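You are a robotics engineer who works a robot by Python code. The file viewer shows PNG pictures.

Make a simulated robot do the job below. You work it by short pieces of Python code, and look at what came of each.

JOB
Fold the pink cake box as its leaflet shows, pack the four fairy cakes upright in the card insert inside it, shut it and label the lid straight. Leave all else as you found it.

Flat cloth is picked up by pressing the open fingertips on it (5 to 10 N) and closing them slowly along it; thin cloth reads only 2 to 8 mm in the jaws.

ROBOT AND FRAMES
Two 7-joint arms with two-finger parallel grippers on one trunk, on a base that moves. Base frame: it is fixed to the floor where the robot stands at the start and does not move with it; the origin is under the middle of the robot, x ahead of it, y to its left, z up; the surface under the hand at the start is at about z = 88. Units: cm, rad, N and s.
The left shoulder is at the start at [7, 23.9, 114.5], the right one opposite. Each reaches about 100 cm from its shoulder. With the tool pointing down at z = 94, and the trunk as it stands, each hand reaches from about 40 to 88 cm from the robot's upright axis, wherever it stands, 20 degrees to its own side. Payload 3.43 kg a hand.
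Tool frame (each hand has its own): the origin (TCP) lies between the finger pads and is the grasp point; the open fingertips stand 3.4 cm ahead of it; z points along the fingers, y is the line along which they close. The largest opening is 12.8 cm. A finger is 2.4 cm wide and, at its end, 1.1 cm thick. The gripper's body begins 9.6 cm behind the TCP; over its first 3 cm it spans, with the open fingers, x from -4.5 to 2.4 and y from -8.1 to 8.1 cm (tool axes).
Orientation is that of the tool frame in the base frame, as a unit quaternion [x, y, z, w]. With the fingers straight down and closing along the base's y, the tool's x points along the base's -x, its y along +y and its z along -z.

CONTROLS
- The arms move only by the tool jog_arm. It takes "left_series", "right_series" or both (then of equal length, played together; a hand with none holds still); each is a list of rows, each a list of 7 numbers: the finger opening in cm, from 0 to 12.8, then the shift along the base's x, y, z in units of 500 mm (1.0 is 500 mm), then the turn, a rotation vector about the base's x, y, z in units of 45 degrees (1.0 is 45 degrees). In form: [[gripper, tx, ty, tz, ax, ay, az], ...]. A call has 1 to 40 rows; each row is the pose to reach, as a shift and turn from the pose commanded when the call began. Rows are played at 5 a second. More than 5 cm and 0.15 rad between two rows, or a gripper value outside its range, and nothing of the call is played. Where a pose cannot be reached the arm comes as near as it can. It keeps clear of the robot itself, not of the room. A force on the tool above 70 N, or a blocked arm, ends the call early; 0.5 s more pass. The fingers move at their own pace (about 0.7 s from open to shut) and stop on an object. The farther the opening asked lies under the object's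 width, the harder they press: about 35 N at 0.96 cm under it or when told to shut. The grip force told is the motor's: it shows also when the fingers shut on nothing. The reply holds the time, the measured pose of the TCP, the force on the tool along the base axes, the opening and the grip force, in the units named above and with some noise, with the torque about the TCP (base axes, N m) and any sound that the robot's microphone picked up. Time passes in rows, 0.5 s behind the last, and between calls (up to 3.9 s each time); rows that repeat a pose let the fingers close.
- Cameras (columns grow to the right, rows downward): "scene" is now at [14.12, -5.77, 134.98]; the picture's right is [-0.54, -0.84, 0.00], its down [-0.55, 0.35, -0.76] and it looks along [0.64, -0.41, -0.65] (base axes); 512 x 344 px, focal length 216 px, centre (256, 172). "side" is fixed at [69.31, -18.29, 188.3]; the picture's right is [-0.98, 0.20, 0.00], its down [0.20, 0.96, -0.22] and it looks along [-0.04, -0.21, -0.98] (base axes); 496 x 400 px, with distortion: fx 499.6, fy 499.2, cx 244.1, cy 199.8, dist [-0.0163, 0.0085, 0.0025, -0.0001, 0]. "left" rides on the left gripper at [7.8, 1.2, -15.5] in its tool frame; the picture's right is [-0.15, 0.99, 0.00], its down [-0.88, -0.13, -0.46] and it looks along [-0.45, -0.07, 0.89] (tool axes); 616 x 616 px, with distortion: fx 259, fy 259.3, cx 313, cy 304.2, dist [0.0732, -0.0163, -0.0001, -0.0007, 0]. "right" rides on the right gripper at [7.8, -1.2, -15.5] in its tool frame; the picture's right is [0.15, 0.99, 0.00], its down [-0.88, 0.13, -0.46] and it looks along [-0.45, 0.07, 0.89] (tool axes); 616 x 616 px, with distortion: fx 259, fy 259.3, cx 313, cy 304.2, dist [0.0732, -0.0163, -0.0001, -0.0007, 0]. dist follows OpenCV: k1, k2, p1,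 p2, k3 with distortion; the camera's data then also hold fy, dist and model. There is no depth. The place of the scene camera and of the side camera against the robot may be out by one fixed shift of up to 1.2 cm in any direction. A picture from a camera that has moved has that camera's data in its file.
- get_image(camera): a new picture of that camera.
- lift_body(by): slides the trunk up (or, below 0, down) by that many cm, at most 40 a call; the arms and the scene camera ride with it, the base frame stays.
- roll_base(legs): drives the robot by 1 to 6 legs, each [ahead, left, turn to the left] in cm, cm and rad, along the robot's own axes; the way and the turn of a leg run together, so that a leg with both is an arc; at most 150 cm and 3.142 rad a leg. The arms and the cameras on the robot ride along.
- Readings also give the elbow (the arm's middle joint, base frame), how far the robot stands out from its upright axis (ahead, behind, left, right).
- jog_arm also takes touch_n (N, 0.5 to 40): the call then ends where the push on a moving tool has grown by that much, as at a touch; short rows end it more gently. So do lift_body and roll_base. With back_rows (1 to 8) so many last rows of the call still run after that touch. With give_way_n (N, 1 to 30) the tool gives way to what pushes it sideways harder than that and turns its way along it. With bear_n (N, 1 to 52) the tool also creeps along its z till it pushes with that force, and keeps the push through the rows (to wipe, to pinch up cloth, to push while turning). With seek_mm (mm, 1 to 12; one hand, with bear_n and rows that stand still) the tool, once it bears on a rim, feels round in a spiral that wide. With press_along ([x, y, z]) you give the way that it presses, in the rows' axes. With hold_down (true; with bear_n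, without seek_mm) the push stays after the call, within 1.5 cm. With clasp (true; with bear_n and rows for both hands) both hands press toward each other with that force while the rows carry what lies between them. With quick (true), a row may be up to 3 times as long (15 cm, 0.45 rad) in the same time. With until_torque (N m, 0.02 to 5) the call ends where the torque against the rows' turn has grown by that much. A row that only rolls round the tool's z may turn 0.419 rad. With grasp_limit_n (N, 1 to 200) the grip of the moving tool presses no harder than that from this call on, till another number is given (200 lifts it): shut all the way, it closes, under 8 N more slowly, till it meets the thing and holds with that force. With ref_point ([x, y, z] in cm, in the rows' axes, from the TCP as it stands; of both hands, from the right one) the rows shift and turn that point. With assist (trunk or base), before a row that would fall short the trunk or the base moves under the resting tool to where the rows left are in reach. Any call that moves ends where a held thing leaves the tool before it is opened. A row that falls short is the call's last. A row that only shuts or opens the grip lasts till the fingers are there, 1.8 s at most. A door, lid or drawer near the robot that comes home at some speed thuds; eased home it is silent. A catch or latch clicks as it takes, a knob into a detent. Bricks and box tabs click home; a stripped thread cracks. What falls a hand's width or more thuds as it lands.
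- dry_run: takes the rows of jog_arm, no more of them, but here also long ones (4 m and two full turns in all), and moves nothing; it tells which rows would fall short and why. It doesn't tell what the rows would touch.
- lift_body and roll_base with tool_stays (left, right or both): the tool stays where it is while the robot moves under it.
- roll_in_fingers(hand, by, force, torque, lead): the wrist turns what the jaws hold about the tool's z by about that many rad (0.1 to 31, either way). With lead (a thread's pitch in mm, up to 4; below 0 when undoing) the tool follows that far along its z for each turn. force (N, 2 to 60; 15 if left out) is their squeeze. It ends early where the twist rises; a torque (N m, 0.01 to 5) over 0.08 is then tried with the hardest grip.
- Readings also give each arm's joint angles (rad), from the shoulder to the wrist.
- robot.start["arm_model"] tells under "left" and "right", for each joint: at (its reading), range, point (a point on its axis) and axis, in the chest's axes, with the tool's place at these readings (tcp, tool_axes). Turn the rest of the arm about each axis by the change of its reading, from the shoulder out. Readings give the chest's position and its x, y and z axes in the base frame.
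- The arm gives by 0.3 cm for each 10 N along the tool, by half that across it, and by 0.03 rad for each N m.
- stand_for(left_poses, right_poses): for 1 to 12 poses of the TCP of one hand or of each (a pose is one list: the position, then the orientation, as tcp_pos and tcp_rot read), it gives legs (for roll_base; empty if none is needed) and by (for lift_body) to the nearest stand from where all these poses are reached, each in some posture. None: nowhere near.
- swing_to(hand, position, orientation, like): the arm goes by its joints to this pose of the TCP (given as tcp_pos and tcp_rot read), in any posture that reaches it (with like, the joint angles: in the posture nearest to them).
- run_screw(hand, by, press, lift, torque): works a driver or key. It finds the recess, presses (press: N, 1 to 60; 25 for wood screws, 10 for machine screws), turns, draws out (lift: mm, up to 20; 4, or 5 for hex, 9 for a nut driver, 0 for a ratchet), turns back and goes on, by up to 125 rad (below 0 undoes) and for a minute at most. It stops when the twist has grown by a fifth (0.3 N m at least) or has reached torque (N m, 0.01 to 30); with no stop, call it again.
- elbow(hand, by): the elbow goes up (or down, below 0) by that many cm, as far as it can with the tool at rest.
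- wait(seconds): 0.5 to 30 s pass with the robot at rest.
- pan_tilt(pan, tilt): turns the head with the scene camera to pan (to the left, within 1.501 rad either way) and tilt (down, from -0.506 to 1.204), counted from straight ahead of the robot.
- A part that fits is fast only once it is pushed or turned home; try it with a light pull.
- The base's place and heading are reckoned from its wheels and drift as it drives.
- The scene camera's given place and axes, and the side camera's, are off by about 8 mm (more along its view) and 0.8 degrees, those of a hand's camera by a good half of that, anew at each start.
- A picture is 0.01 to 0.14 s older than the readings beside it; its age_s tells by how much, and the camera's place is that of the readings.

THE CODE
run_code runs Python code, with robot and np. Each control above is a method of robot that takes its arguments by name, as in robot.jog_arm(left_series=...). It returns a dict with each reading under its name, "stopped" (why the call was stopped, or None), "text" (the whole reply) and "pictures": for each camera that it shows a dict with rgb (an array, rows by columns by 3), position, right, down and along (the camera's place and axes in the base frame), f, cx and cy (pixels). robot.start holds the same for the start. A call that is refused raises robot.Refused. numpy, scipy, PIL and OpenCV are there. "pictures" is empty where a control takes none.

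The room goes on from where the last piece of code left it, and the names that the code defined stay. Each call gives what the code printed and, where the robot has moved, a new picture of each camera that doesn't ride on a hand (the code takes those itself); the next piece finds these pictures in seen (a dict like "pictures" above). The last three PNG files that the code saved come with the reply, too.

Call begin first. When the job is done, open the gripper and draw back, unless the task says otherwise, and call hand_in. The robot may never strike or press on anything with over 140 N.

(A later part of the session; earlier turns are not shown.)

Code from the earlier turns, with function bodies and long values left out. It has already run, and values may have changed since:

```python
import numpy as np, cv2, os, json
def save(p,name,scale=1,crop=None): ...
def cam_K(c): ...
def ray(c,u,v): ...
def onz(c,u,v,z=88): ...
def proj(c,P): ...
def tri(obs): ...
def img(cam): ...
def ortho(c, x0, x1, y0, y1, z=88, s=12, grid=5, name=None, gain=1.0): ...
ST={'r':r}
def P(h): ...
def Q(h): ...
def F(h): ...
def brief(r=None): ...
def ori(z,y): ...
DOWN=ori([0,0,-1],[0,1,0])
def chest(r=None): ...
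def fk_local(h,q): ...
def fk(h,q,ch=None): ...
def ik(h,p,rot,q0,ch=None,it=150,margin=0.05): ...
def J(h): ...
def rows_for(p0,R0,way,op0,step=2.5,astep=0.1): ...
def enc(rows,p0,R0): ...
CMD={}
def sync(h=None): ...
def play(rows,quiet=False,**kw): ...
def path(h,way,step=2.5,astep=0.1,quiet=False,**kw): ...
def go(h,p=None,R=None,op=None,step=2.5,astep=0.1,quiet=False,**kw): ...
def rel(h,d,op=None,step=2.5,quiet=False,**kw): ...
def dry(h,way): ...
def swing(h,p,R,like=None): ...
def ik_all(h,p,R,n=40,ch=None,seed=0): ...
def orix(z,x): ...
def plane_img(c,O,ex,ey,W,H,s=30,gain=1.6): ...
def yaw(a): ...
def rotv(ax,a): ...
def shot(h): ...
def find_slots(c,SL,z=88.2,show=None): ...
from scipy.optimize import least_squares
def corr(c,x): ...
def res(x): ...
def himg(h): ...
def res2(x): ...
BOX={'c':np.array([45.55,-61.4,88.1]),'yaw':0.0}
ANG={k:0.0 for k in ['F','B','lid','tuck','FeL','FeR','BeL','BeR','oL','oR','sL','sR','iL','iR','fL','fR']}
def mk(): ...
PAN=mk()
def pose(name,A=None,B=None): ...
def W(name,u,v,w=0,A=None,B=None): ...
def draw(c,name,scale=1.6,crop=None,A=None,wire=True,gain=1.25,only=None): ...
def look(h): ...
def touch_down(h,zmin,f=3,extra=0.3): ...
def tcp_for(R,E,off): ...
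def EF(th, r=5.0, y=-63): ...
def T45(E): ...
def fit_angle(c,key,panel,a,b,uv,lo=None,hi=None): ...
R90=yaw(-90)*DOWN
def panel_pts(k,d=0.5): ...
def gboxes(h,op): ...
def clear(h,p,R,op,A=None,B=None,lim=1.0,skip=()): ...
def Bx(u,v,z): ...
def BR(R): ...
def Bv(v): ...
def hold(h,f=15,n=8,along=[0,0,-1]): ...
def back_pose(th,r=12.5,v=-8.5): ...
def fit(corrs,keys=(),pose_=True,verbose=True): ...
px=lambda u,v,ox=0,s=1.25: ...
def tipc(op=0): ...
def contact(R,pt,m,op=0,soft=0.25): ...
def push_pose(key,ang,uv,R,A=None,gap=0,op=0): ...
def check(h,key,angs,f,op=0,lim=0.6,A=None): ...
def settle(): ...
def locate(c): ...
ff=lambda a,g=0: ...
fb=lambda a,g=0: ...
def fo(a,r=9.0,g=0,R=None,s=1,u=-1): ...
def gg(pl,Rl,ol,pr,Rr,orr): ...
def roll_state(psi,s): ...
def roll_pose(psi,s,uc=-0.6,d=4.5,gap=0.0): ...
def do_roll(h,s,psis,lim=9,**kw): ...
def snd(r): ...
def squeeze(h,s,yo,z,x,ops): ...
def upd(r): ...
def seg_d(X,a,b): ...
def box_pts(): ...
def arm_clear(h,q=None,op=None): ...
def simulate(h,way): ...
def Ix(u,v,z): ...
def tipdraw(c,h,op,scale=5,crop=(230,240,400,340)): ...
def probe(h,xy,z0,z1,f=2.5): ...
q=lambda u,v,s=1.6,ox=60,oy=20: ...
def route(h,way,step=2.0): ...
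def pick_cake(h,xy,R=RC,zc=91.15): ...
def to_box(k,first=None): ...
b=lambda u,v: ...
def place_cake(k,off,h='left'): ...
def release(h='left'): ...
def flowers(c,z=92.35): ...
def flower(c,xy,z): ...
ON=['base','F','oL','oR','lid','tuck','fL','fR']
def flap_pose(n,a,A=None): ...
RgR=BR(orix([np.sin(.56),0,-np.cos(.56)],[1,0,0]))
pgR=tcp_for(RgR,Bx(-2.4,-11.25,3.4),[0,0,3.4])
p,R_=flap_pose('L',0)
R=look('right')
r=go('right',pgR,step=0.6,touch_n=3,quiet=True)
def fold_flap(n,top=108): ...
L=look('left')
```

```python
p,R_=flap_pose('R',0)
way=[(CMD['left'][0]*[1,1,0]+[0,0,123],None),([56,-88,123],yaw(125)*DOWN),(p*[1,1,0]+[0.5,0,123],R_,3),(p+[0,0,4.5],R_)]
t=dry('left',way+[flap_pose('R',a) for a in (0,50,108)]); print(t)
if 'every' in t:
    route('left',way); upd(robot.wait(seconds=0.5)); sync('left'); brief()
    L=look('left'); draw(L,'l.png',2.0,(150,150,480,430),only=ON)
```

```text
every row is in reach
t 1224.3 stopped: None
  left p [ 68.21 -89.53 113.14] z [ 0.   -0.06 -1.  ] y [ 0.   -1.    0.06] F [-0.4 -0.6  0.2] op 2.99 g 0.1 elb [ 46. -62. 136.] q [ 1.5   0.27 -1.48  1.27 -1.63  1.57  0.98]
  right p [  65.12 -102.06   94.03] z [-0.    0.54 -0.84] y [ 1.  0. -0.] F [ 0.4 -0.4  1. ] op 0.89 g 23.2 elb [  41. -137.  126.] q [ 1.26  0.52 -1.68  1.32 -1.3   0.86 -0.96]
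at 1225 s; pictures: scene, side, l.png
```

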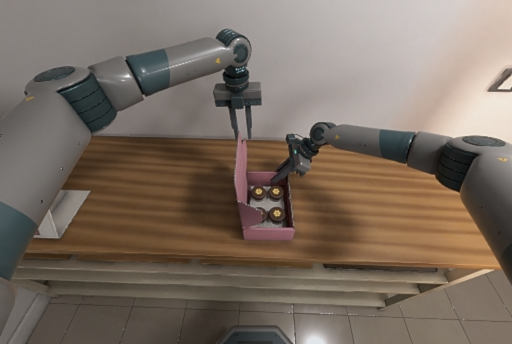

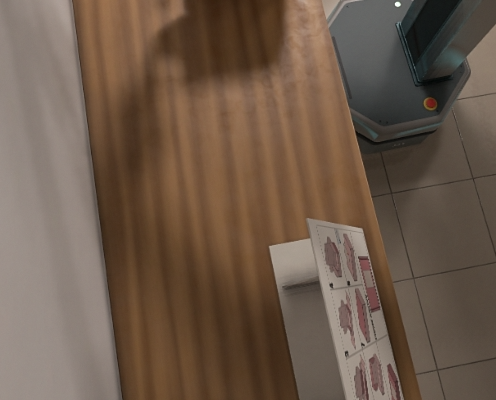

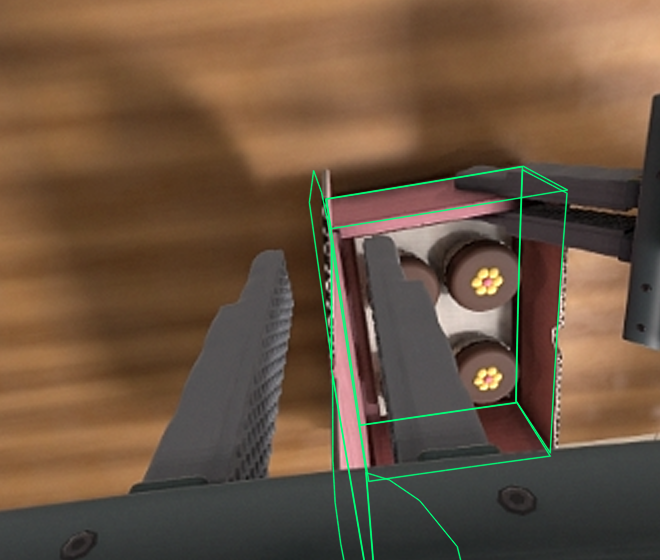

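```python
fold_flap('R')
L=look('left'); draw(L,'l.png',2.0,(130,150,480,430),only=ON)
```

```text
None [ 67.95 -89.24 108.83] 2.99
0.21 21.7 [ 1.9 -1.2 -0.1] [-0.8  0.2  1.3]
30 [0.1 1.4 0.1] [0.06, -0.04, 0.11] [-0.4 -0.3  0.5] 0.21
60 [-0.6  0.3  0.3] [-0.08, -0.06, 0.1] [0.2 0.8 0.9] 0.21
90 [ 0.3 -1.8  2.7] [-0.1, -0.02, 0.09] [-0.3  0.1  1.7] 0.21
108 [ 1.2 -1.   0.1] [-0.28, -0.08, 0.04] [-0.6  1.8  1.5] 0.21
at 1246 s; pictures: scene, side, l.png
```

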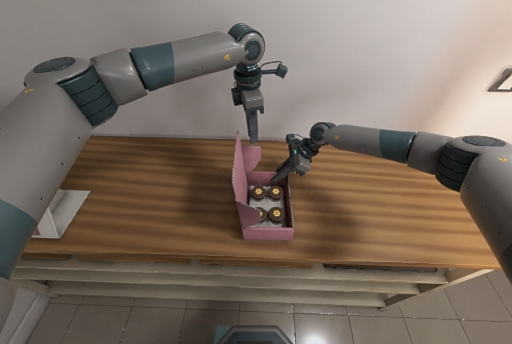

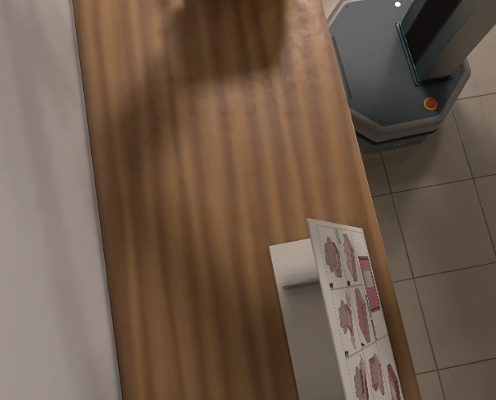

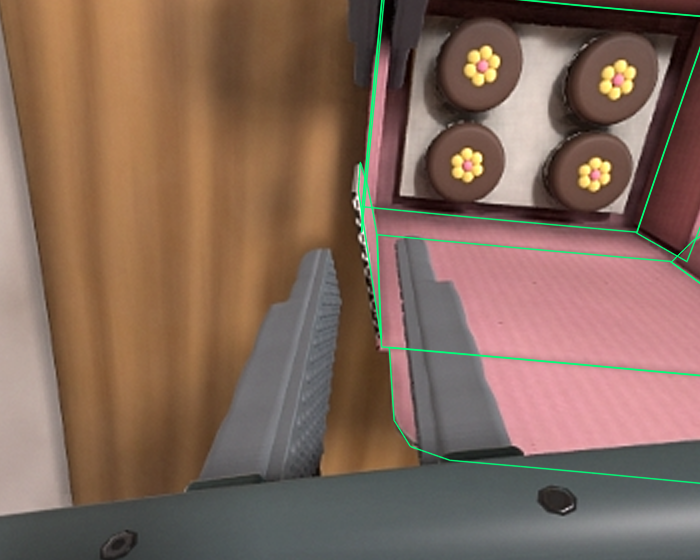

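```python
RS=BR(orix([-.77,0,-.64],[0,0,1]))
def stop_pose(g=0.0): return contact(RS,Bx(7.95+g,0,3.6),Bv([1,0,0]),op=8),RS
print(clear('left',*stop_pose(0.1),8,lim=1.0))
way=[(CMD['left'][0]*[1,1,0]+[0,0,123],None),([58,-74,122],yaw(90)*DOWN,8),(stop_pose(6)[0]+[0,0,8],RS),stop_pose(1.0)]
t=dry('left',way); print(t)
def tuck_pose(a):
    A=dict(ANG,tuck=a); Rk,t=pose('tuck',A); return W('tuck',35.6,0,0,A),orix(-Rk[:,0],-Rk[:,1])
p,R_=tuck_pose(0); print(p,R_.as_matrix()[:,0])
for a in (0,50,90,106): print(a,clear('right',*tuck_pose(a),0.3,dict(ANG,tuck=a),lim=1.5,skip=('tuck',)),gg(*stop_pose(),8,*tuck_pose(a),0.3))
if 'every' in t:
    route('left',way)
    path('right',[(None,None,2.6)]*4,quiet=True)
    way=[(CMD['right'][0]+[0,-1,9],None),([60,-112,116],R90),([55,-102,124],R_,3),(p*[1,1,0]+[0,0,124],R_),(p+[0,0,5.8],R_)]
    t=dry('right',way+[tuck_pose(a) for a in (0,30,60,90,106)]); print(t)
    if 'every' in t:
        route('right',way); settle(); R=look('right'); L=look('left')
        save(np.hstack([draw(R,None,1.6,(100,100,520,450),only=ON),draw(L,None,1.6,(60,50,560,400),only=ON+['B'])]),'r.png'); brief()
```

```text
[('tip+', 'B', 0.02), ('tip-', 'B', 0.02)]
every row is in reach
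[ 53.85  -88.832 115.989] [ 1. -0.  0.]
0 [] (6.1, 'leftcam', 'tip-')
50 [] (8.2, 'leftcam', 'tip-')
90 [] (9.2, 'leftcam', 'tip+')
106 [] (9.0, 'righttip+', 'cam')
every row is in reach
t 1269.2 stopped: None
  left p [ 53.71 -85.56  92.97] z [ 0.   -0.77 -0.64] y [-1.  0. -0.] F [-0.7 -0.3 -0.1] op 7.98 g 0.1 elb [ 30. -44. 116.] q [ 0.84  0.72 -1.29  1.62 -1.35  0.8  -1.09]
  right p [ 53.84 -88.88 121.68] z [-0.01 -0.06 -1.  ] y [ 0.   -1.    0.06] F [ 0.3 -0.4  0. ] op 2.99 g 0.0 elb [  45. -119.  153.] q [ 1.93  0.1  -1.87  1.61 -1.22  1.38  1.42]
at 1269 s; pictures: scene, side, r.png
```

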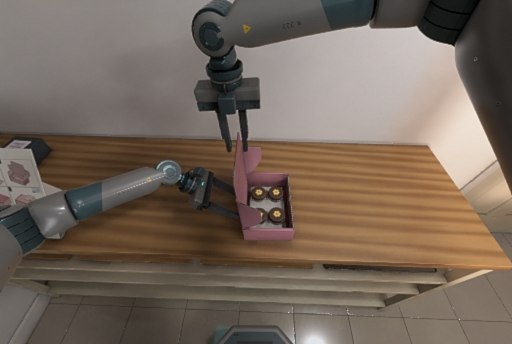

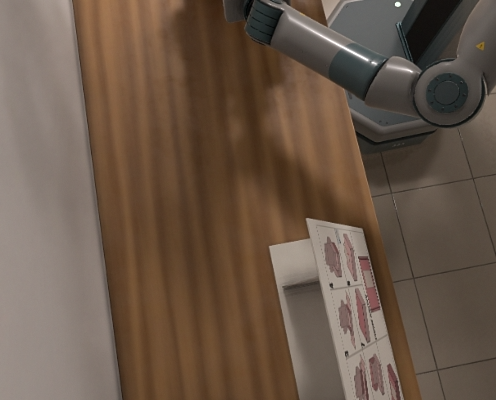

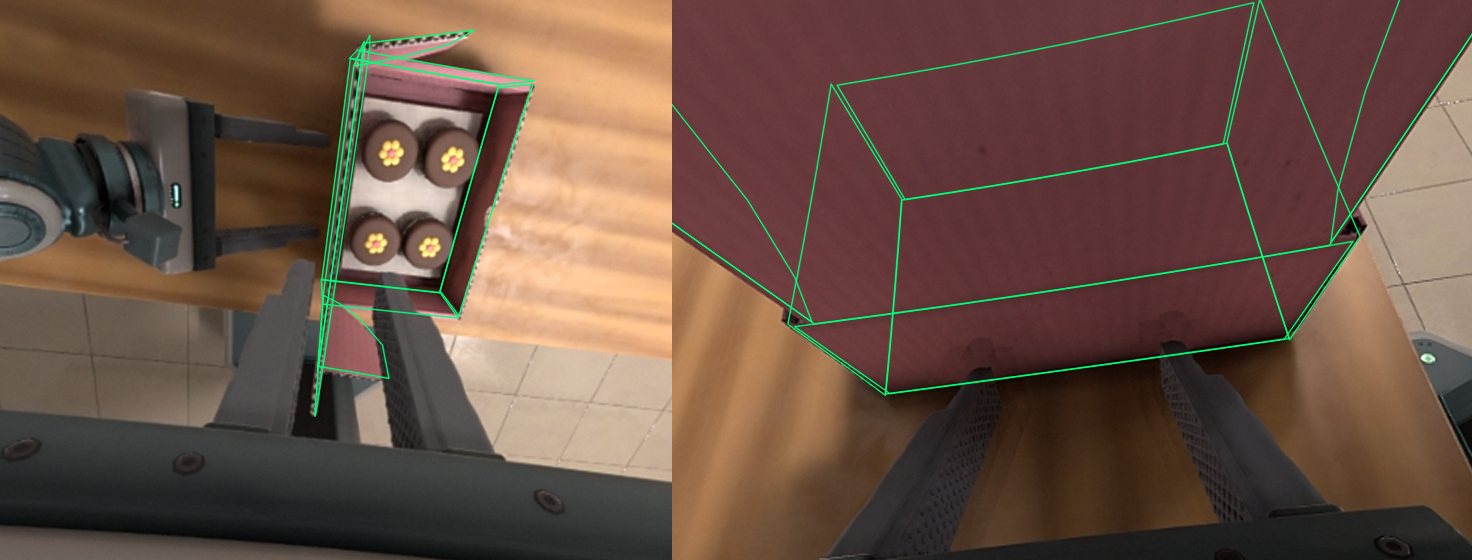

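```python
go('left',*stop_pose(0.1),step=0.3,quiet=True); print(F('left'))
p,R_=tuck_pose(0)
r=go('right',p,R_,step=0.6,touch_n=3,quiet=True); print(r['stopped'],P('right'))
if not r['stopped']:
    path('right',[(None,None,0)]*6,quiet=True,grasp_limit_n=25); print(ST['r']['right_opening'],ST['r']['right_grasp_force'],F('right'))
    for seg in ((10,20,30),(40,50,60),(70,80,90),(100,106)):
        r=path('right',[tuck_pose(a) for a in seg],step=0.4,astep=0.05,quiet=True); print(seg[-1],F('right'),r['right_moment'],F('left'),r['right_opening'],r['right_elbow'])
        if np.linalg.norm(F('right'))>10: break
    upd(robot.wait(seconds=0.7)); ANG['tuck']=106; a=draw(look('right'),None,1.25,(0,0,616,400),only=ON)
    S=img('scene'); save(np.hstack([a,draw(S,None,2.5,(150,70,400,270),only=ON)]),'r.png')
```

```text
[-0.7  0.6  0.5]
None [ 53.84 -88.68 115.94]
0.22 21.3 [1.6 0.2 0.1]
30 [ 2.2 -1.2  1.3] [-0.32, 0.01, -0.01] [-1.   2.9 -0.1] 0.24 [44.28, -134.45, 144.03]
60 [-0.6 -1.6  2.5] [-0.13, -0.11, -0.08] [-1.2  1.6 -1.6] 0.25 [38.95, -143.78, 131.56]
90 [ 1.2 -0.8  1.7] [-0.11, 0.0, 0.19] [0.  1.2 0.5] 0.25 [30.25, -143.08, 114.37]
106 [ 0.2 -1.5  2.5] [-0.06, -0.02, 0.12] [0.  0.9 0.9] 0.25 [26.64, -137.54, 107.31]
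at 1288 s; pictures: scene, side, r.png
```

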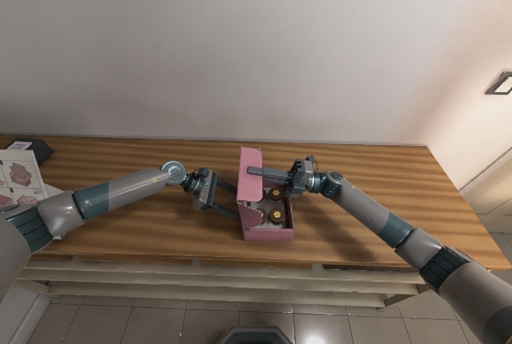

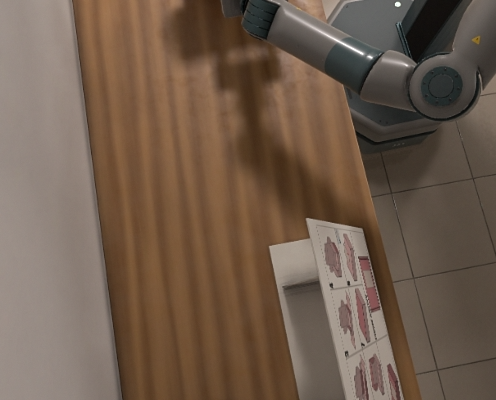

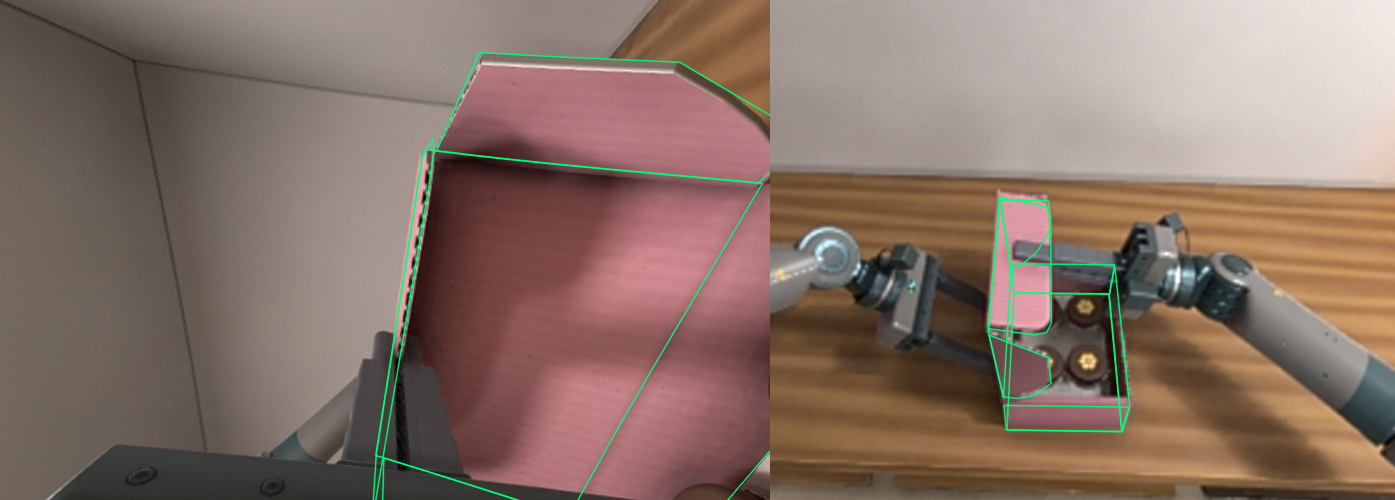

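```python
path('right',[tuck_pose(a) for a in (100,90,80,75)],step=0.4,astep=0.05,quiet=True)
path('right',[(None,None,2.4)]*4,quiet=True); ANG['tuck']=74
upd(robot.wait(seconds=0.5)); a=draw(look('right'),None,1.25,(0,0,616,400),only=ON)
go('right',CMD['right'][0]-CMD['right'][1].apply([0,0,8]),step=1,quiet=True)
RF=BR(orix([.88,0,-.47],[0,0,1]))
def front_pose(g=0.0): return contact(RF,Bx(-7.97-g,0,5.2),Bv([-1,0,0]),op=8),RF
way=[(front_pose(7)[0]+[0,0,12],RF,8),(front_pose(3)[0]+[0,0,1],RF),front_pose(0.6)]
print(dry('right',way)); route('right',way)
def lid_pose(lam,r=12.5,g=0):
    b=np.radians(np.interp(lam,[-5,20,60,90],[35,45,70,88])); R_=BR(orix([-np.cos(b),0,-np.sin(b)],[-np.sin(b),0,np.cos(b)]))
    return push_pose('lid',lam+(90-ANG['B']),(15+r,0),R_,gap=g,op=8)
for lam in (0,25,55): print(lam,clear('left',*lid_pose(lam),8,dict(ANG,lid=lam+1.5),lim=1.0),clear('right',*front_pose(),8,dict(ANG,lid=lam+1.5),lim=1.5),gg(*lid_pose(lam),8,*front_pose(),8))
way=[stop_pose(3),(lid_pose(-3.5,g=3)),lid_pose(-3.5,g=0.8)]
print(dry('left',way+[lid_pose(a) for a in (10,30,55)])); route('left',way); settle()
go('right',*front_pose(0.05),step=0.3,quiet=True); print(F('right'))
save(np.hstack([a,draw(look('right'),None,1.25,(0,0,616,400),only=ON)]),'r.png')
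```

```text
every row is in reach
0 [('tip+', 'lid', -0.07), ('tip-', 'lid', -0.07)] [('tip+', 'F', 0.01), ('tip-', 'F', 0.01)] (21.5, 'lefttip+', 'tip-')
25 [('tip+', 'lid', -0.04), ('tip-', 'lid', -0.04)] [('tip+', 'F', 0.01), ('tip-', 'F', 0.01)] (17.2, 'righttip-', 'tip+')
55 [('tip+', 'lid', 0.01), ('tip-', 'lid', 0.01)] [('tip+', 'F', 0.01), ('tip-', 'F', 0.01)] (11.0, 'lefttip+', 'tip-')
every row is in reach
[-0.1 -1.1  0.4]
at 1308 s; pictures: scene, side, r.png
```

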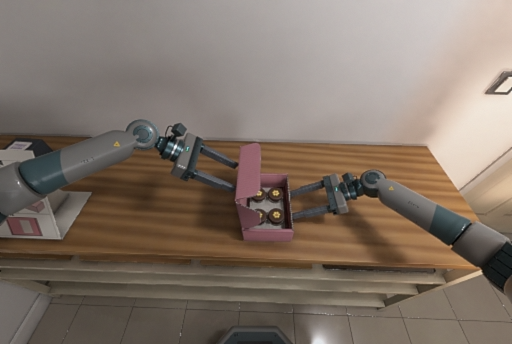

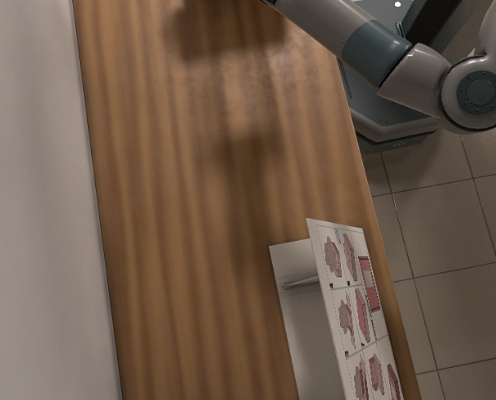

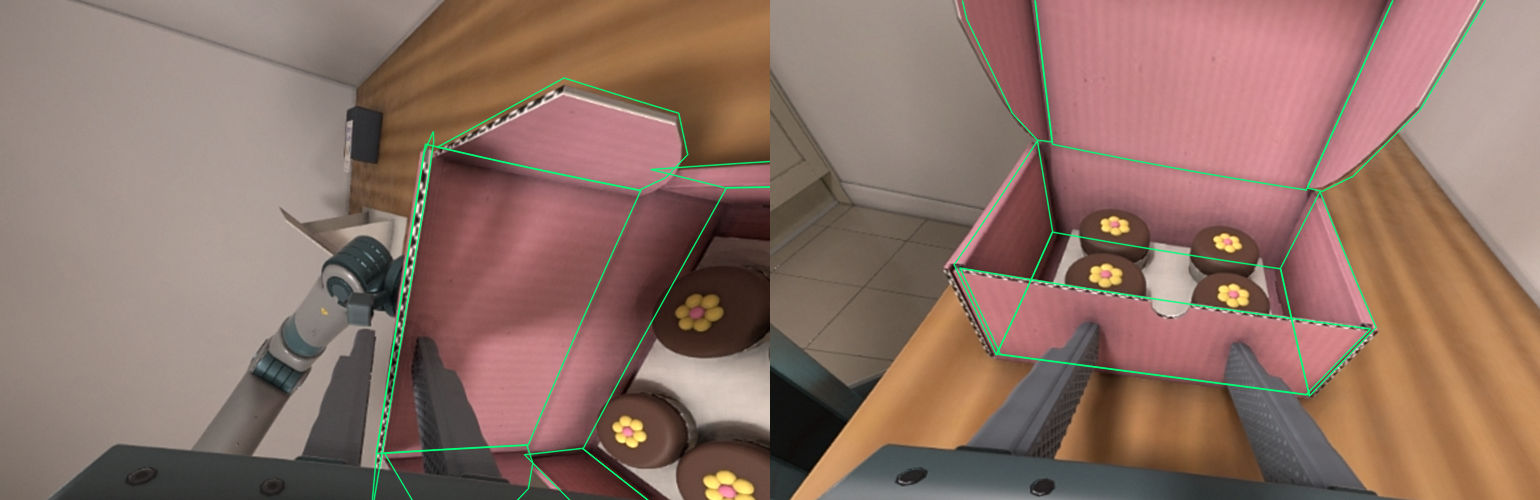

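```python
def push_lid(lams,lim=5.5):
    for lam in lams:
        r=path('left',[lid_pose(lam)],step=0.35,astep=0.04,quiet=True,touch_n=6); print(lam,F('left'),F('right'),r['stopped'] is not None)
        ANG['lid']=lam+(90-ANG['B'])
        if r['stopped'] or np.linalg.norm(F('left'))>lim: return False
    return True
push_lid([0,4,8,12,16,20,25,30])
R=look('right'); draw(R,'r.png',2.2,(100,0,540,330),wire=False)
```

```text
0 [ 0.4 -0.4  0.8] [-0.9 -0.6  0.4] False
4 [ 1.1  1.2 -0.2] [-0.2  0.1 -0.3] False
8 [ 0.7  1.1 -0.9] [ 1.3  0.7 -0.1] False
12 [-0.2  0.   0.1] [-0.5 -1.   0.9] False
16 [0.7 2.1 1.1] [ 0.  -0.6 -0.2] False
20 [-0.8  2.5  2.4] [ 0.8 -1.8 -0.7] False
25 [-1.7  6.5  6.5] [ 0.  -2.3 -0.3] False
at 1317 s; pictures: scene, side, r.png
```

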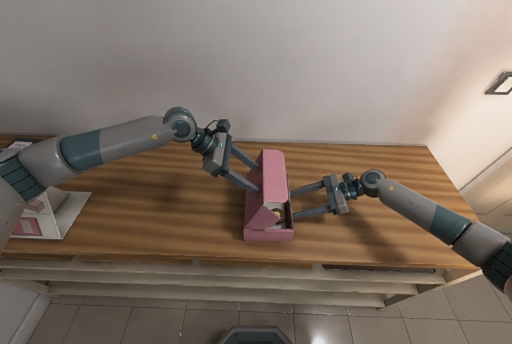

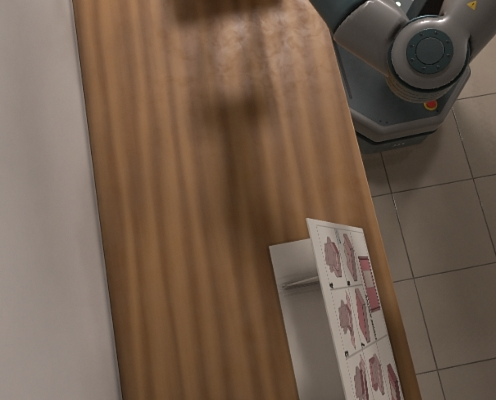

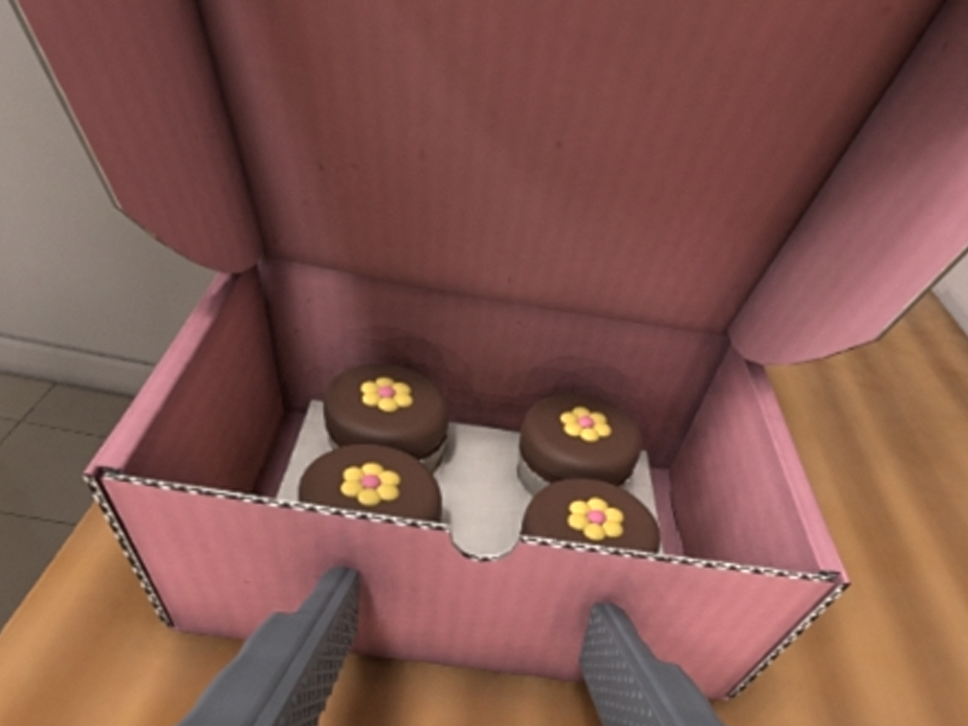

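```python
path('left',[lid_pose(a) for a in (20,12,5,-3)]+[lid_pose(-3.5,g=2)],step=0.5,astep=0.04,quiet=True); upd(robot.wait(seconds=0.6))
ANG['lid']=-1
go('right',front_pose(4)[0]+[0,0,3],quiet=True)
route('right',[([54,-113,106],BR(orix([.62,0,-.78],[1,0,0])),12.8)]); settle()
R=look('right'); S=img('scene')
save(np.hstack([draw(R,None,1.9,(90,0,580,300),only=ON),draw(S,None,2.85,(190,100,350,300),wire=False)]),'r.png')
```

```text
at 1326 s; pictures: scene, side, r.png
```

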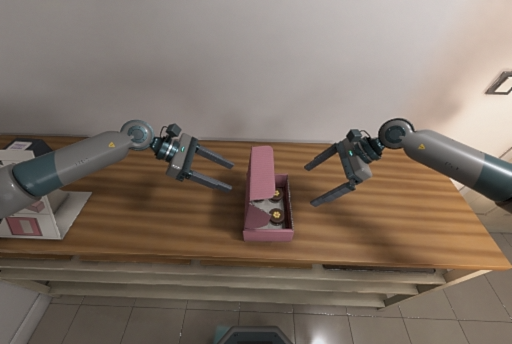

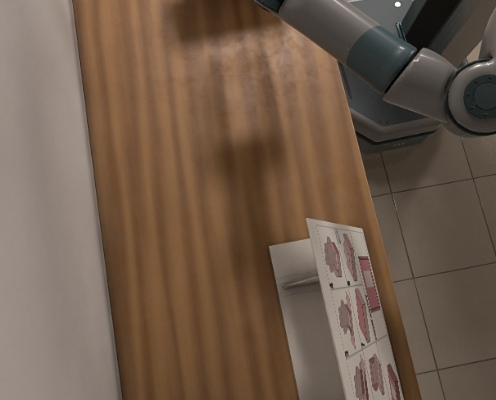

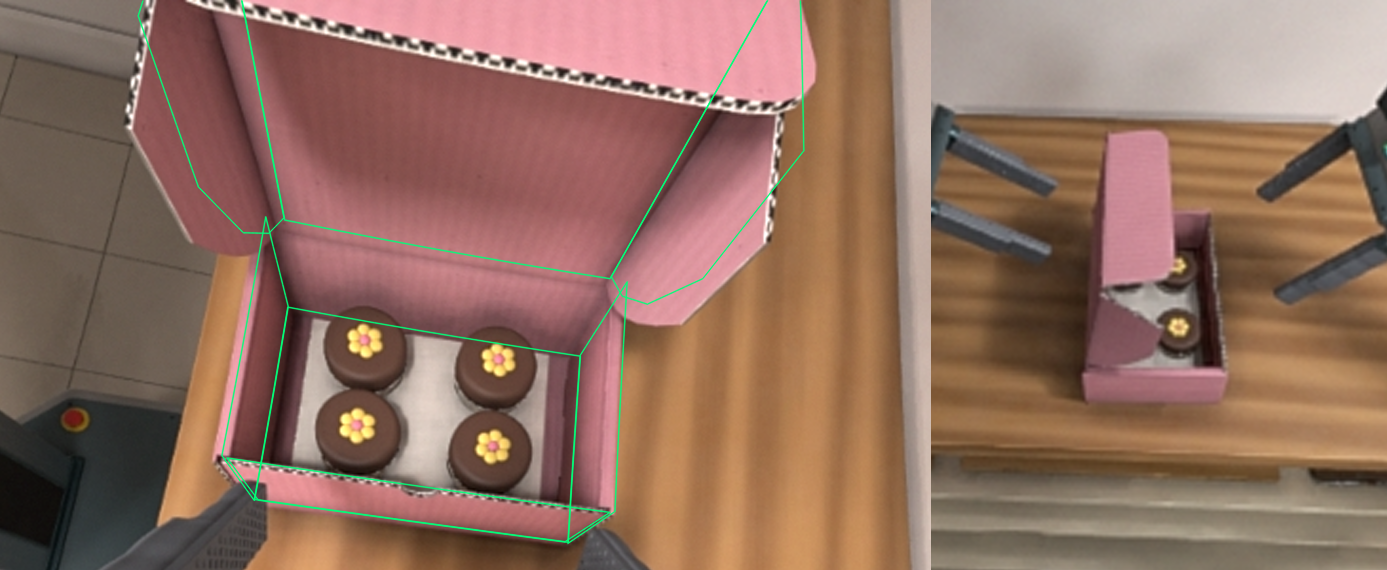

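```python
print(ANG, BOX, ON)
brief()
```

```text
{'F': 89, 'B': 88.5, 'lid': -1, 'tuck': 74, 'FeL': 90, 'FeR': 90, 'BeL': 90, 'BeR': 90, 'oL': 90, 'oR': 90, 'sL': 90, 'sR': 90, 'iL': 90, 'iR': 90, 'fL': 75, 'fR': 75} {'c': array([ 53.85, -98.  ,  88.15]), 'yaw': np.float64(90.0)} ['base', 'F', 'oL', 'oR', 'lid', 'tuck', 'fL', 'fR']
t 1325.7 stopped: None
  left p [ 53.97 -83.73 108.86] z [ 0.   -0.81 -0.58] y [-1. -0. -0.] F [0.2 0.3 0.8] op 7.97 g 0.1 elb [ 30. -40. 123.] q [ 0.99  0.85 -1.19  1.83 -1.25  0.9  -0.93]
  right p [  54.03 -112.75  106.09] z [-0.    0.62 -0.78] y [ 1.  0. -0.] F [-0.1 -0.1 -0.9] op 12.8 g 0.0 elb [  29. -151.  125.] q [ 0.97  0.93 -1.13  1.86 -1.45  1.12 -0.81]
at 1326 s; pictures: none, as the robot has not moved
```

```python
print(PAN)
cl=look('left'); cr=look('right'); cs=img('scene')
draw(cl,'l.png',scale=1.6,only=ON); draw(cr,'r.png',scale=1.6,only=ON); draw(cs,'s.png',scale=2.4,only=ON)
```

```text
{'base': (None, None, None, [(-7.72, -11.55), (7.72, -11.55), (7.72, 11.55), (-7.72, 11.55)]), 'F': ('base', (-7.72, 0), (-1, 0), [(-7.72, -11.3), (-14.95, -11.3), (-14.95, 11.3), (-7.72, 11.3)]), 'B': ('base', (7.72, 0), (1, 0), [(7.72, -11.3), (15.0, -11.3), (15.0, 11.3), (7.72, 11.3)]), 'lid': ('B', (15.0, 0), (1, 0), [(15, -10.45), (30.0, -10.45), (30.0, 10.45), (15, 10.45)]), 'tuck': ('lid', (30.0, 0), (1, 0), [(30, -10.1), (35, -10.1), (36.3, -9.6), (36.8, -8.3), (36.8, 8.3), (36.3, 9.6), (35, 10.1), (30, 10.1)]), 'FeL': ('F', (0, 11.3), (0, 1), [(-7.95, 11.3), (-7.95, 18.6), (-13.3, 18.6), (-14.45, 16.2), (-14.75, 11.3)]), 'BeL': ('B', (0, 11.3), (0, 1), [(7.95, 11.3), (7.95, 18.6), (13.3, 18.6), (14.45, 16.2), (14.75, 11.3)]), 'oL': ('base', (0, 11.55), (0, 1), [(-7.8, 11.55), (-7.8, 18.9), (7.8, 18.9), (7.8, 11.55)]), 'sL': ('oL',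 (0, 18.9), (0, 1), [(-7.4, 18.9), (-7.4, 19.6), (7.4, 19.6), (7.4, 18.9)]), 'iL': ('sL', (0, 19.6), (0, 1), [(-7.35, 19.6), (-7.15, 26.85), (7.15, 26.85), (7.35, 19.6)]), 'fL': ('lid', (0, 10.45), (0, 1), [(15.15, 10.45), (15.7, 12.4), (17.6, 14.7), (21.6, 16.9), (27.3, 16.9), (29.3, 10.45)]), 'FeR': ('F', (0, -11.3), (0, -1), [(-7.95, -11.3), (-7.95, -18.6), (-13.3, -18.6), (-14.45, -16.2), (-14.75, -11.3)]), 'BeR': ('B', (0, -11.3), (0, -1), [(7.95, -11.3), (7.95, -18.6), (13.3, -18.6), (14.45, -16.2), (14.75, -11.3)]), 'oR': ('base', (0, -11.55), (0, -1), [(-7.8, -11.55), (-7.8, -18.9), (7.8, -18.9), (7.8, -11.55)]), 'sR': ('oR', (0, -18.9), (0, -1), [(-7.4, -18.9), (-7.4, -19.6), (7.4, -19.6), (7.4, -18.9)]), 'iR': ('sR', (0, -19.6), (0, -1), [(-7.35, -19.6), (-7.15, -26.85), (7.15, -26.85), (7.35, -19.6)]), 'fR': ('lid', (0, -10.45), (0, -1), [(15.15, -10.45), (15.7, -12.4), (17.6, -14.7), (21.6, -16.9), (27.3, -16.9), (29.3, -10.45)])}
at 1327 s; pictures: scene, side, l.png, r.png, s.png
```

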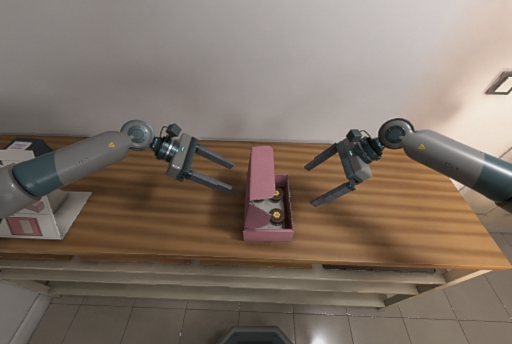

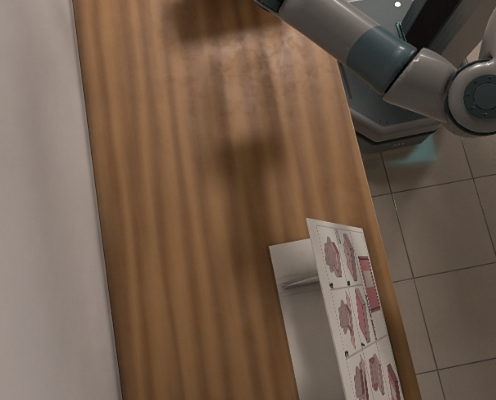

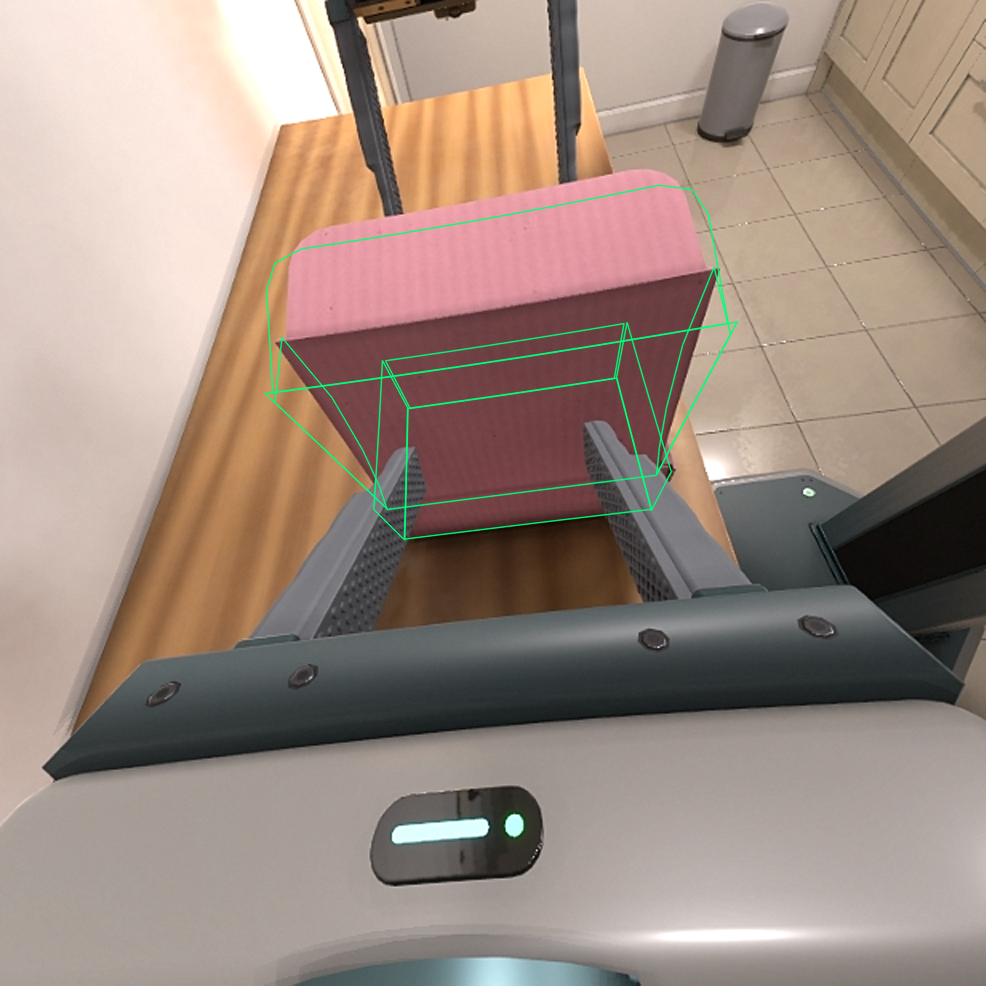

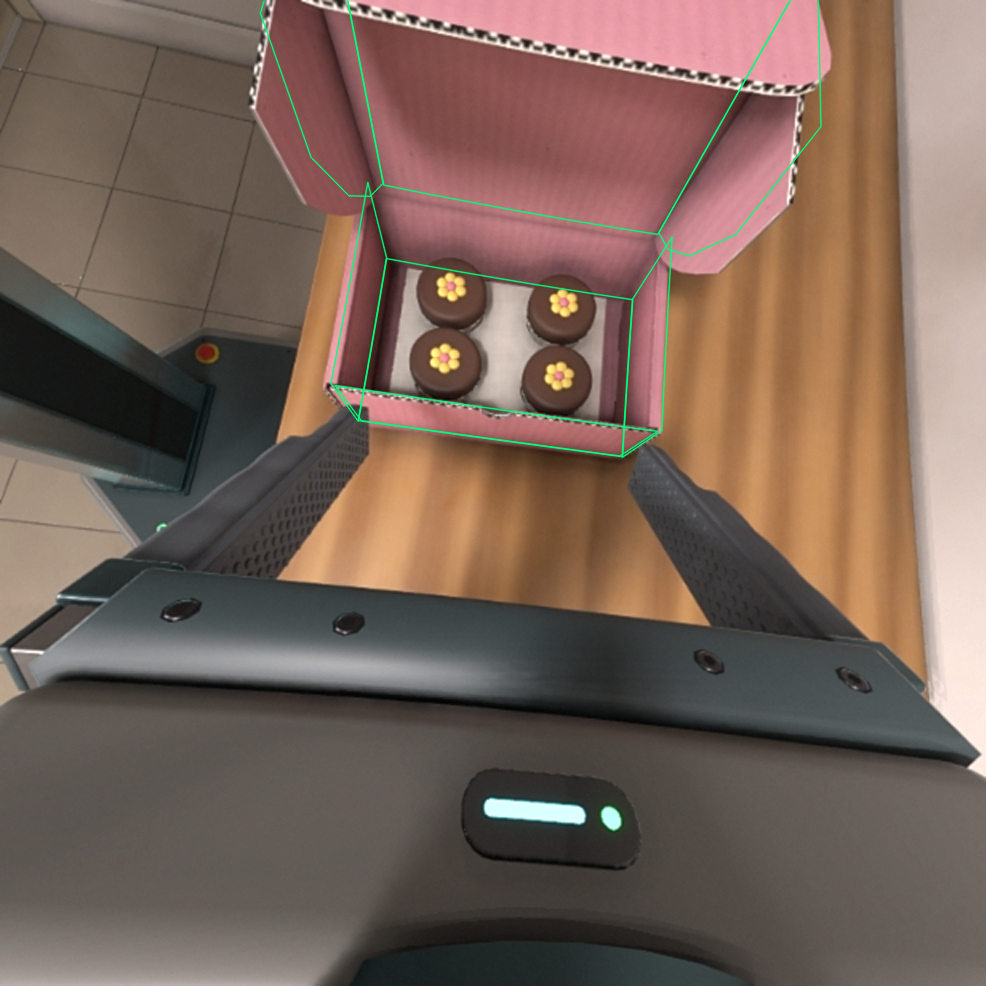

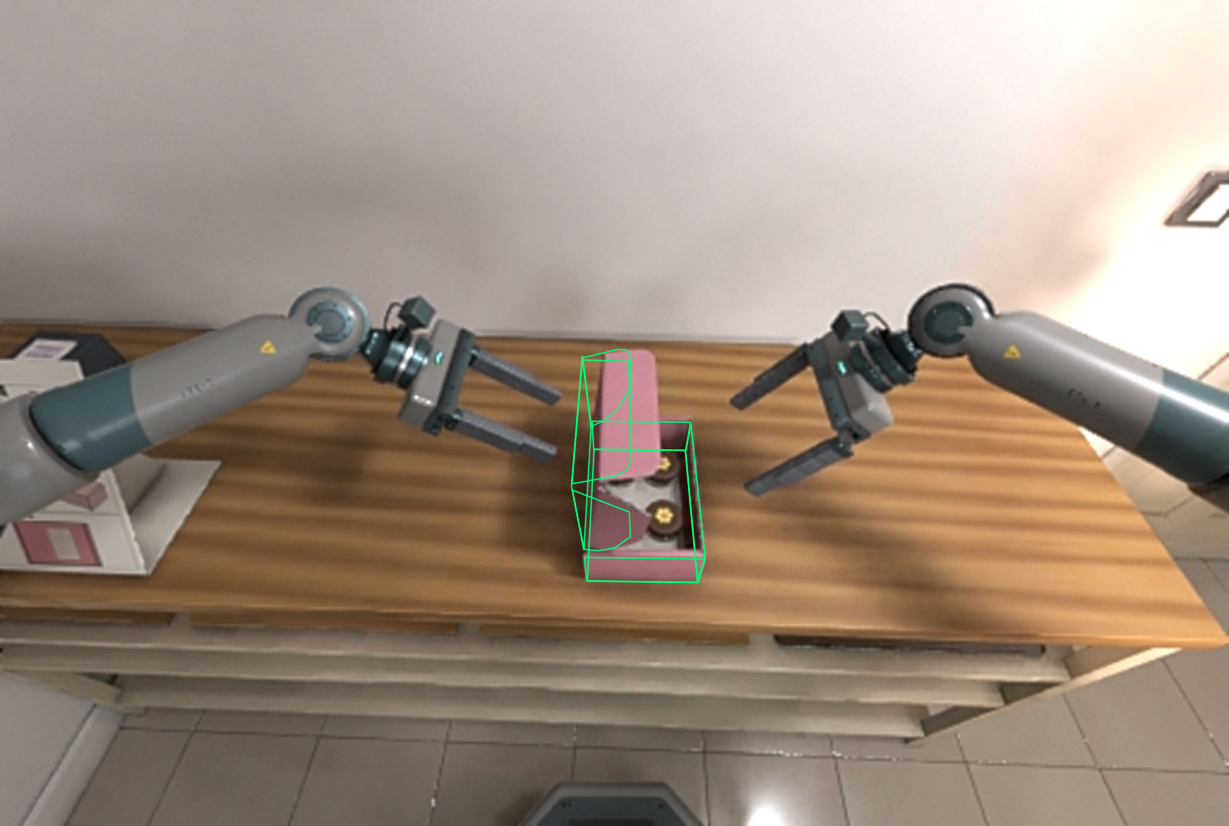

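```python
s=1.6
corr=[(cl,'lid',(30,-10.45,-0.15),(277/s,343/s)),(cl,'lid',(30,10.45,-0.15),(717/s,268/s)),
(cr,'fL',(27.3,16.9,0),(253/s,104/s)),(cr,'fL',(21.6,16.9,0),(304/s,203/s)),
(cr,'fR',(21.6,-16.9,0),(719/s,272/s)),(cr,'fR',(27.3,-16.9,0),(792/s,204/s)),
(cr,'tuck',(36.8,-8.3,0),(790/s,90/s))]
fit(corr,keys=('lid','fL','fR','tuck'),pose_=False)
draw(cl,'l.png',scale=2.4,crop=(130,80,500,370),only=ON); draw(cr,'r.png',scale=2.4,crop=(130,0,550,310),only=ON)
```

```text
[11.71 69.9  74.97 69.66] rms 0.116
at 1327 s; pictures: l.png, r.png
```

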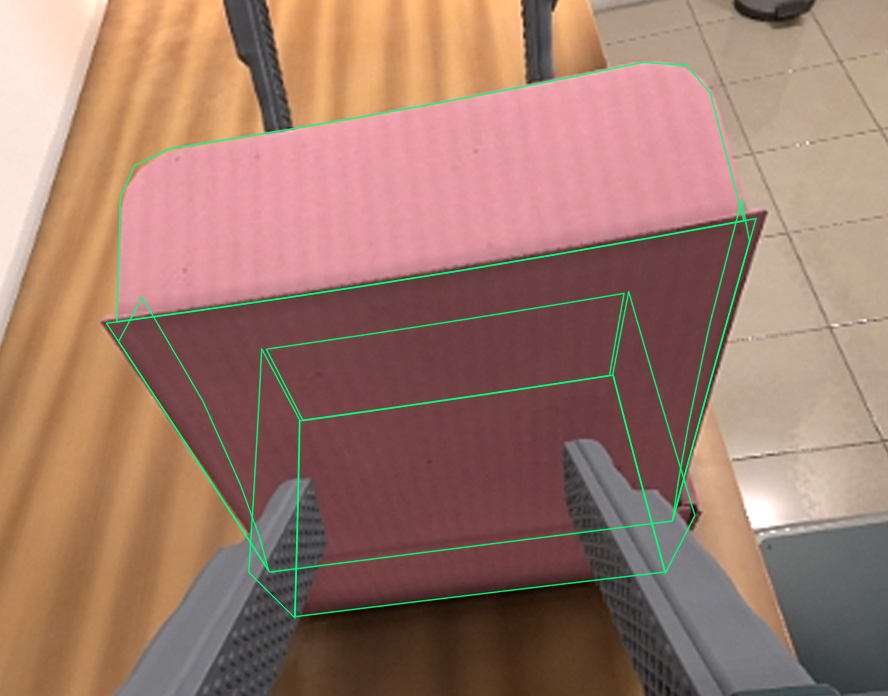

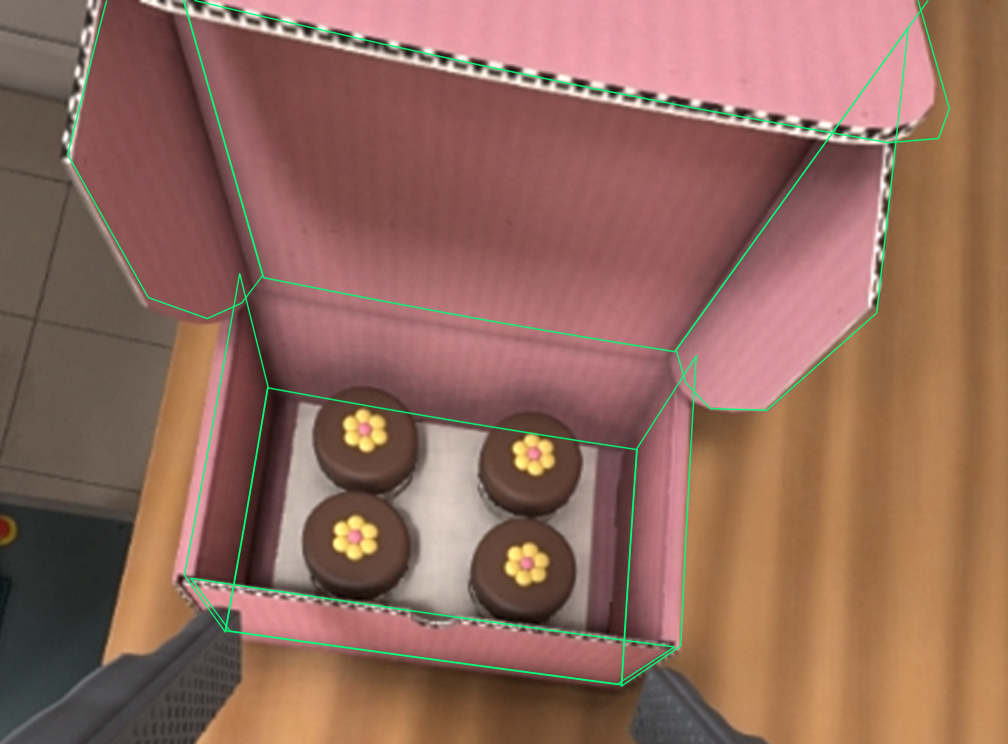

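```python
def tip1(op,s):
    return np.array([[x,s*y,3.35] for x in (-1.15,1.15) for y in (op/2,op/2+0.95)])
def sd(pan,X,A):
    Rk,t=pose(pan,A); L=(X-t)@Rk; d=-L[:,2]-0.15; w=np.exp(-(d-d.min())/0.15); w/=w.sum(); return d.min(), w@L
def AA(lam,a): return dict(ANG,lid=lam+ANG['B']-90+2*(90-ANG['B'])-0,fL=a,fR=a) if False else dict(ANG,lid=lam+(90-ANG['B']),fL=a,fR=a)
OPF=5.0
def forkL(lam,a,g=0,r=11.5):
    A=AA(lam,a); b=np.radians(np.interp(lam,[12,58],[24,-4]))
    z=np.array([-np.sin(b),-0.27,-np.cos(b)]); 
    y=np.array([-np.cos(b)*0.72,0.7,np.sin(b)*0.72-0.12])
    R_=BR(ori(z,y))
    def f(p):
        dA,cA=sd('lid',R_.apply(tip1(OPF,-1))+p,A); dB,cB=sd('fL',R_.apply(tip1(OPF,1))+p,A)
        return [dA-g,dB,(cA[0]+cB[0])/2-15-r]
    s=least_squares(f,W('lid',15+r,9,0,A)); p=s.x
    ST['c']=(sd('lid',R_.apply(tip1(OPF,-1))+p,A)[1],sd('fL',R_.apply(tip1(OPF,1))+p,A)[1])
    return p,R_
def tipR(lam,a,r=11.5,d=4.0):
    A=AA(lam,a); b=np.radians(np.interp(lam,[12,58],[28,28]))
    R_=BR(ori([np.sin(b),0.33,-np.cos(b)],[0,-1,0]))
    Rk,t=pose('fR',A); 
    return contact(R_,W('fR',15+r,-10.45-d,-0.15,A),-Rk[:,2],0),R_
print('lam now',ANG['lid']-(90-ANG['B']))
for lam,a in ((10.2,60),(10.2,80),(10.2,97),(25,97),(40,97),(55,95)):
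    pl,Rl=forkL(lam,a); pr,Rr=tipR(lam,a); A=AA(lam,a)
    print(lam,a,np.round(pl,1),np.round(Rl.as_matrix()[:,1],2),np.round(ST['c'],1).tolist(),np.round(pr,1))
    print('   ',clear('left',pl,Rl,OPF,A),clear('right',pr,Rr,0,A),gg(pl,Rl,OPF,pr,Rr,0))
wl=[forkL(10.2,60,g=0.6)]; wl=[(wl[0][0]+[-1,1,5],wl[0][1])]+wl+[forkL(l,97) for l in (10.2,25,40,55)]
wr=[tipR(10.2,60)]; wr=[(wr[0][0]+[2,-12,3],wr[0][1])]+wr+[tipR(l,97) for l in (10.2,25,40,55)]
print(dry('left',wl)); print(dry('right',wr)); simulate('left',wl); simulate('right',wr)
```

```text
lam now 10.214069839586665
10.2 60 [ 41.5 -91.6 108.9] [-0.7  -0.71  0.11] [[25.9, 9.0, -0.2], [27.1, 14.4, -0.2]] [ 68.4 -95.8 109.2]
    [('tip-', 'lid', 0.02), ('tip+', 'fL', -0.01), ('tip-', 'fL', 0.83)] [('tip+', 'fR', 0.8), ('tip-', 'fR', -0.09)] (20.8, 'rightbody', 'cam')
10.2 80 [ 42.8 -91.7 108.9] [-0.7  -0.71  0.11] [[25.9, 7.7, -0.2], [27.1, 13.8, -0.2]] [ 67.2 -96.7 108.9]
    [('tip-', 'lid', 0.01), ('tip+', 'fL', 0.03)] [('tip+', 'fR', 0.89), ('tip-', 'fR', -0.08)] (18.4, 'righttip-', 'tip-')
10.2 97 [ 43.8 -91.7 108.9] [-0.7  -0.71  0.11] [[25.9, 6.7, -0.2], [27.1, 13.7, -0.2]] [ 66.  -97.9 108.3]
    [('tip-', 'lid', 0.02), ('tip+', 'tuck', 0.95), ('tip+', 'fL', 0.09)] [('fin-', 'tuck', 0.52), ('tip+', 'fR', 0.9), ('tip-', 'fR', -0.12)] (16.5, 'lefttip-', 'tip-')
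25 97 [ 43.7 -94.7 107.9] [-0.69 -0.72  0.01] [[25.7, 6.8, -0.2], [27.3, 13.6, -0.2]] [  66.  -100.4  106.4]
    [('tip+', 'lid', 0.85), ('tip-', 'lid', 0.1), ('fin+', 'lid', 0.99), ('tip+', 'tuck', 0.93), ('tip+', 'fL', 0.07)] [('fin-', 'tuck', 0.38), ('tip+', 'fR', 0.89), ('tip-', 'fR', -0.12)] (16.6, 'righttip-', 'tip-')
40 97 [ 43.7 -97.4 106.2] [-0.68 -0.72 -0.1 ] [[25.5, 6.8, -0.2], [27.5, 13.4, -0.2]] [  66.  -102.4  103.9]
    [('tip+', 'lid', 0.64), ('tip-', 'lid', 0.07), ('fin+', 'lid', 0.91), ('tip+', 'tuck', 0.93), ('tip+', 'fL', 0.03)] [('fin-', 'tuck', 0.36), ('tip+', 'fR', 0.89), ('tip-', 'fR', -0.07)] (15.8, 'leftcam', 'body2')
55 95 [ 43.5 -99.6 104. ] [-0.67 -0.71 -0.21] [[25.3, 7.0, -0.2], [27.7, 13.2, -0.2]] [  66.1 -103.5  101.1]
    [('tip+', 'lid', 0.62), ('tip-', 'lid', 0.04), ('tip+', 'fL', 0.08)] [('fin-', 'lid', 0.93), ('fin-', 'tuck', 0.49), ('tip+', 'fR', 0.91), ('tip-', 'fR', -0.1)] (15.4, 'rightbody2', 'cam')
every row is in reach
every row is in reach
sim {'leaf': 20.8, 'box': 4.1, 'leaf_g': 30.8, 'wallL': 67.8, 'wallB': 36.6} err 0.001 q [ 1.25  0.14 -1.6   2.03 -2.14  1.76  1.07] elb [ 45. -67. 125.]
sim {'leaf': 69.4, 'box': 8.7, 'leaf_g': 64.2, 'wallL': 99, 'wallB': 8.2} err 0.001 q [ 1.19  0.35 -1.27  0.94 -1.37  1.53 -1.12] elb [  44. -130.  125.]
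at 1327 s; pictures: scene, side
```

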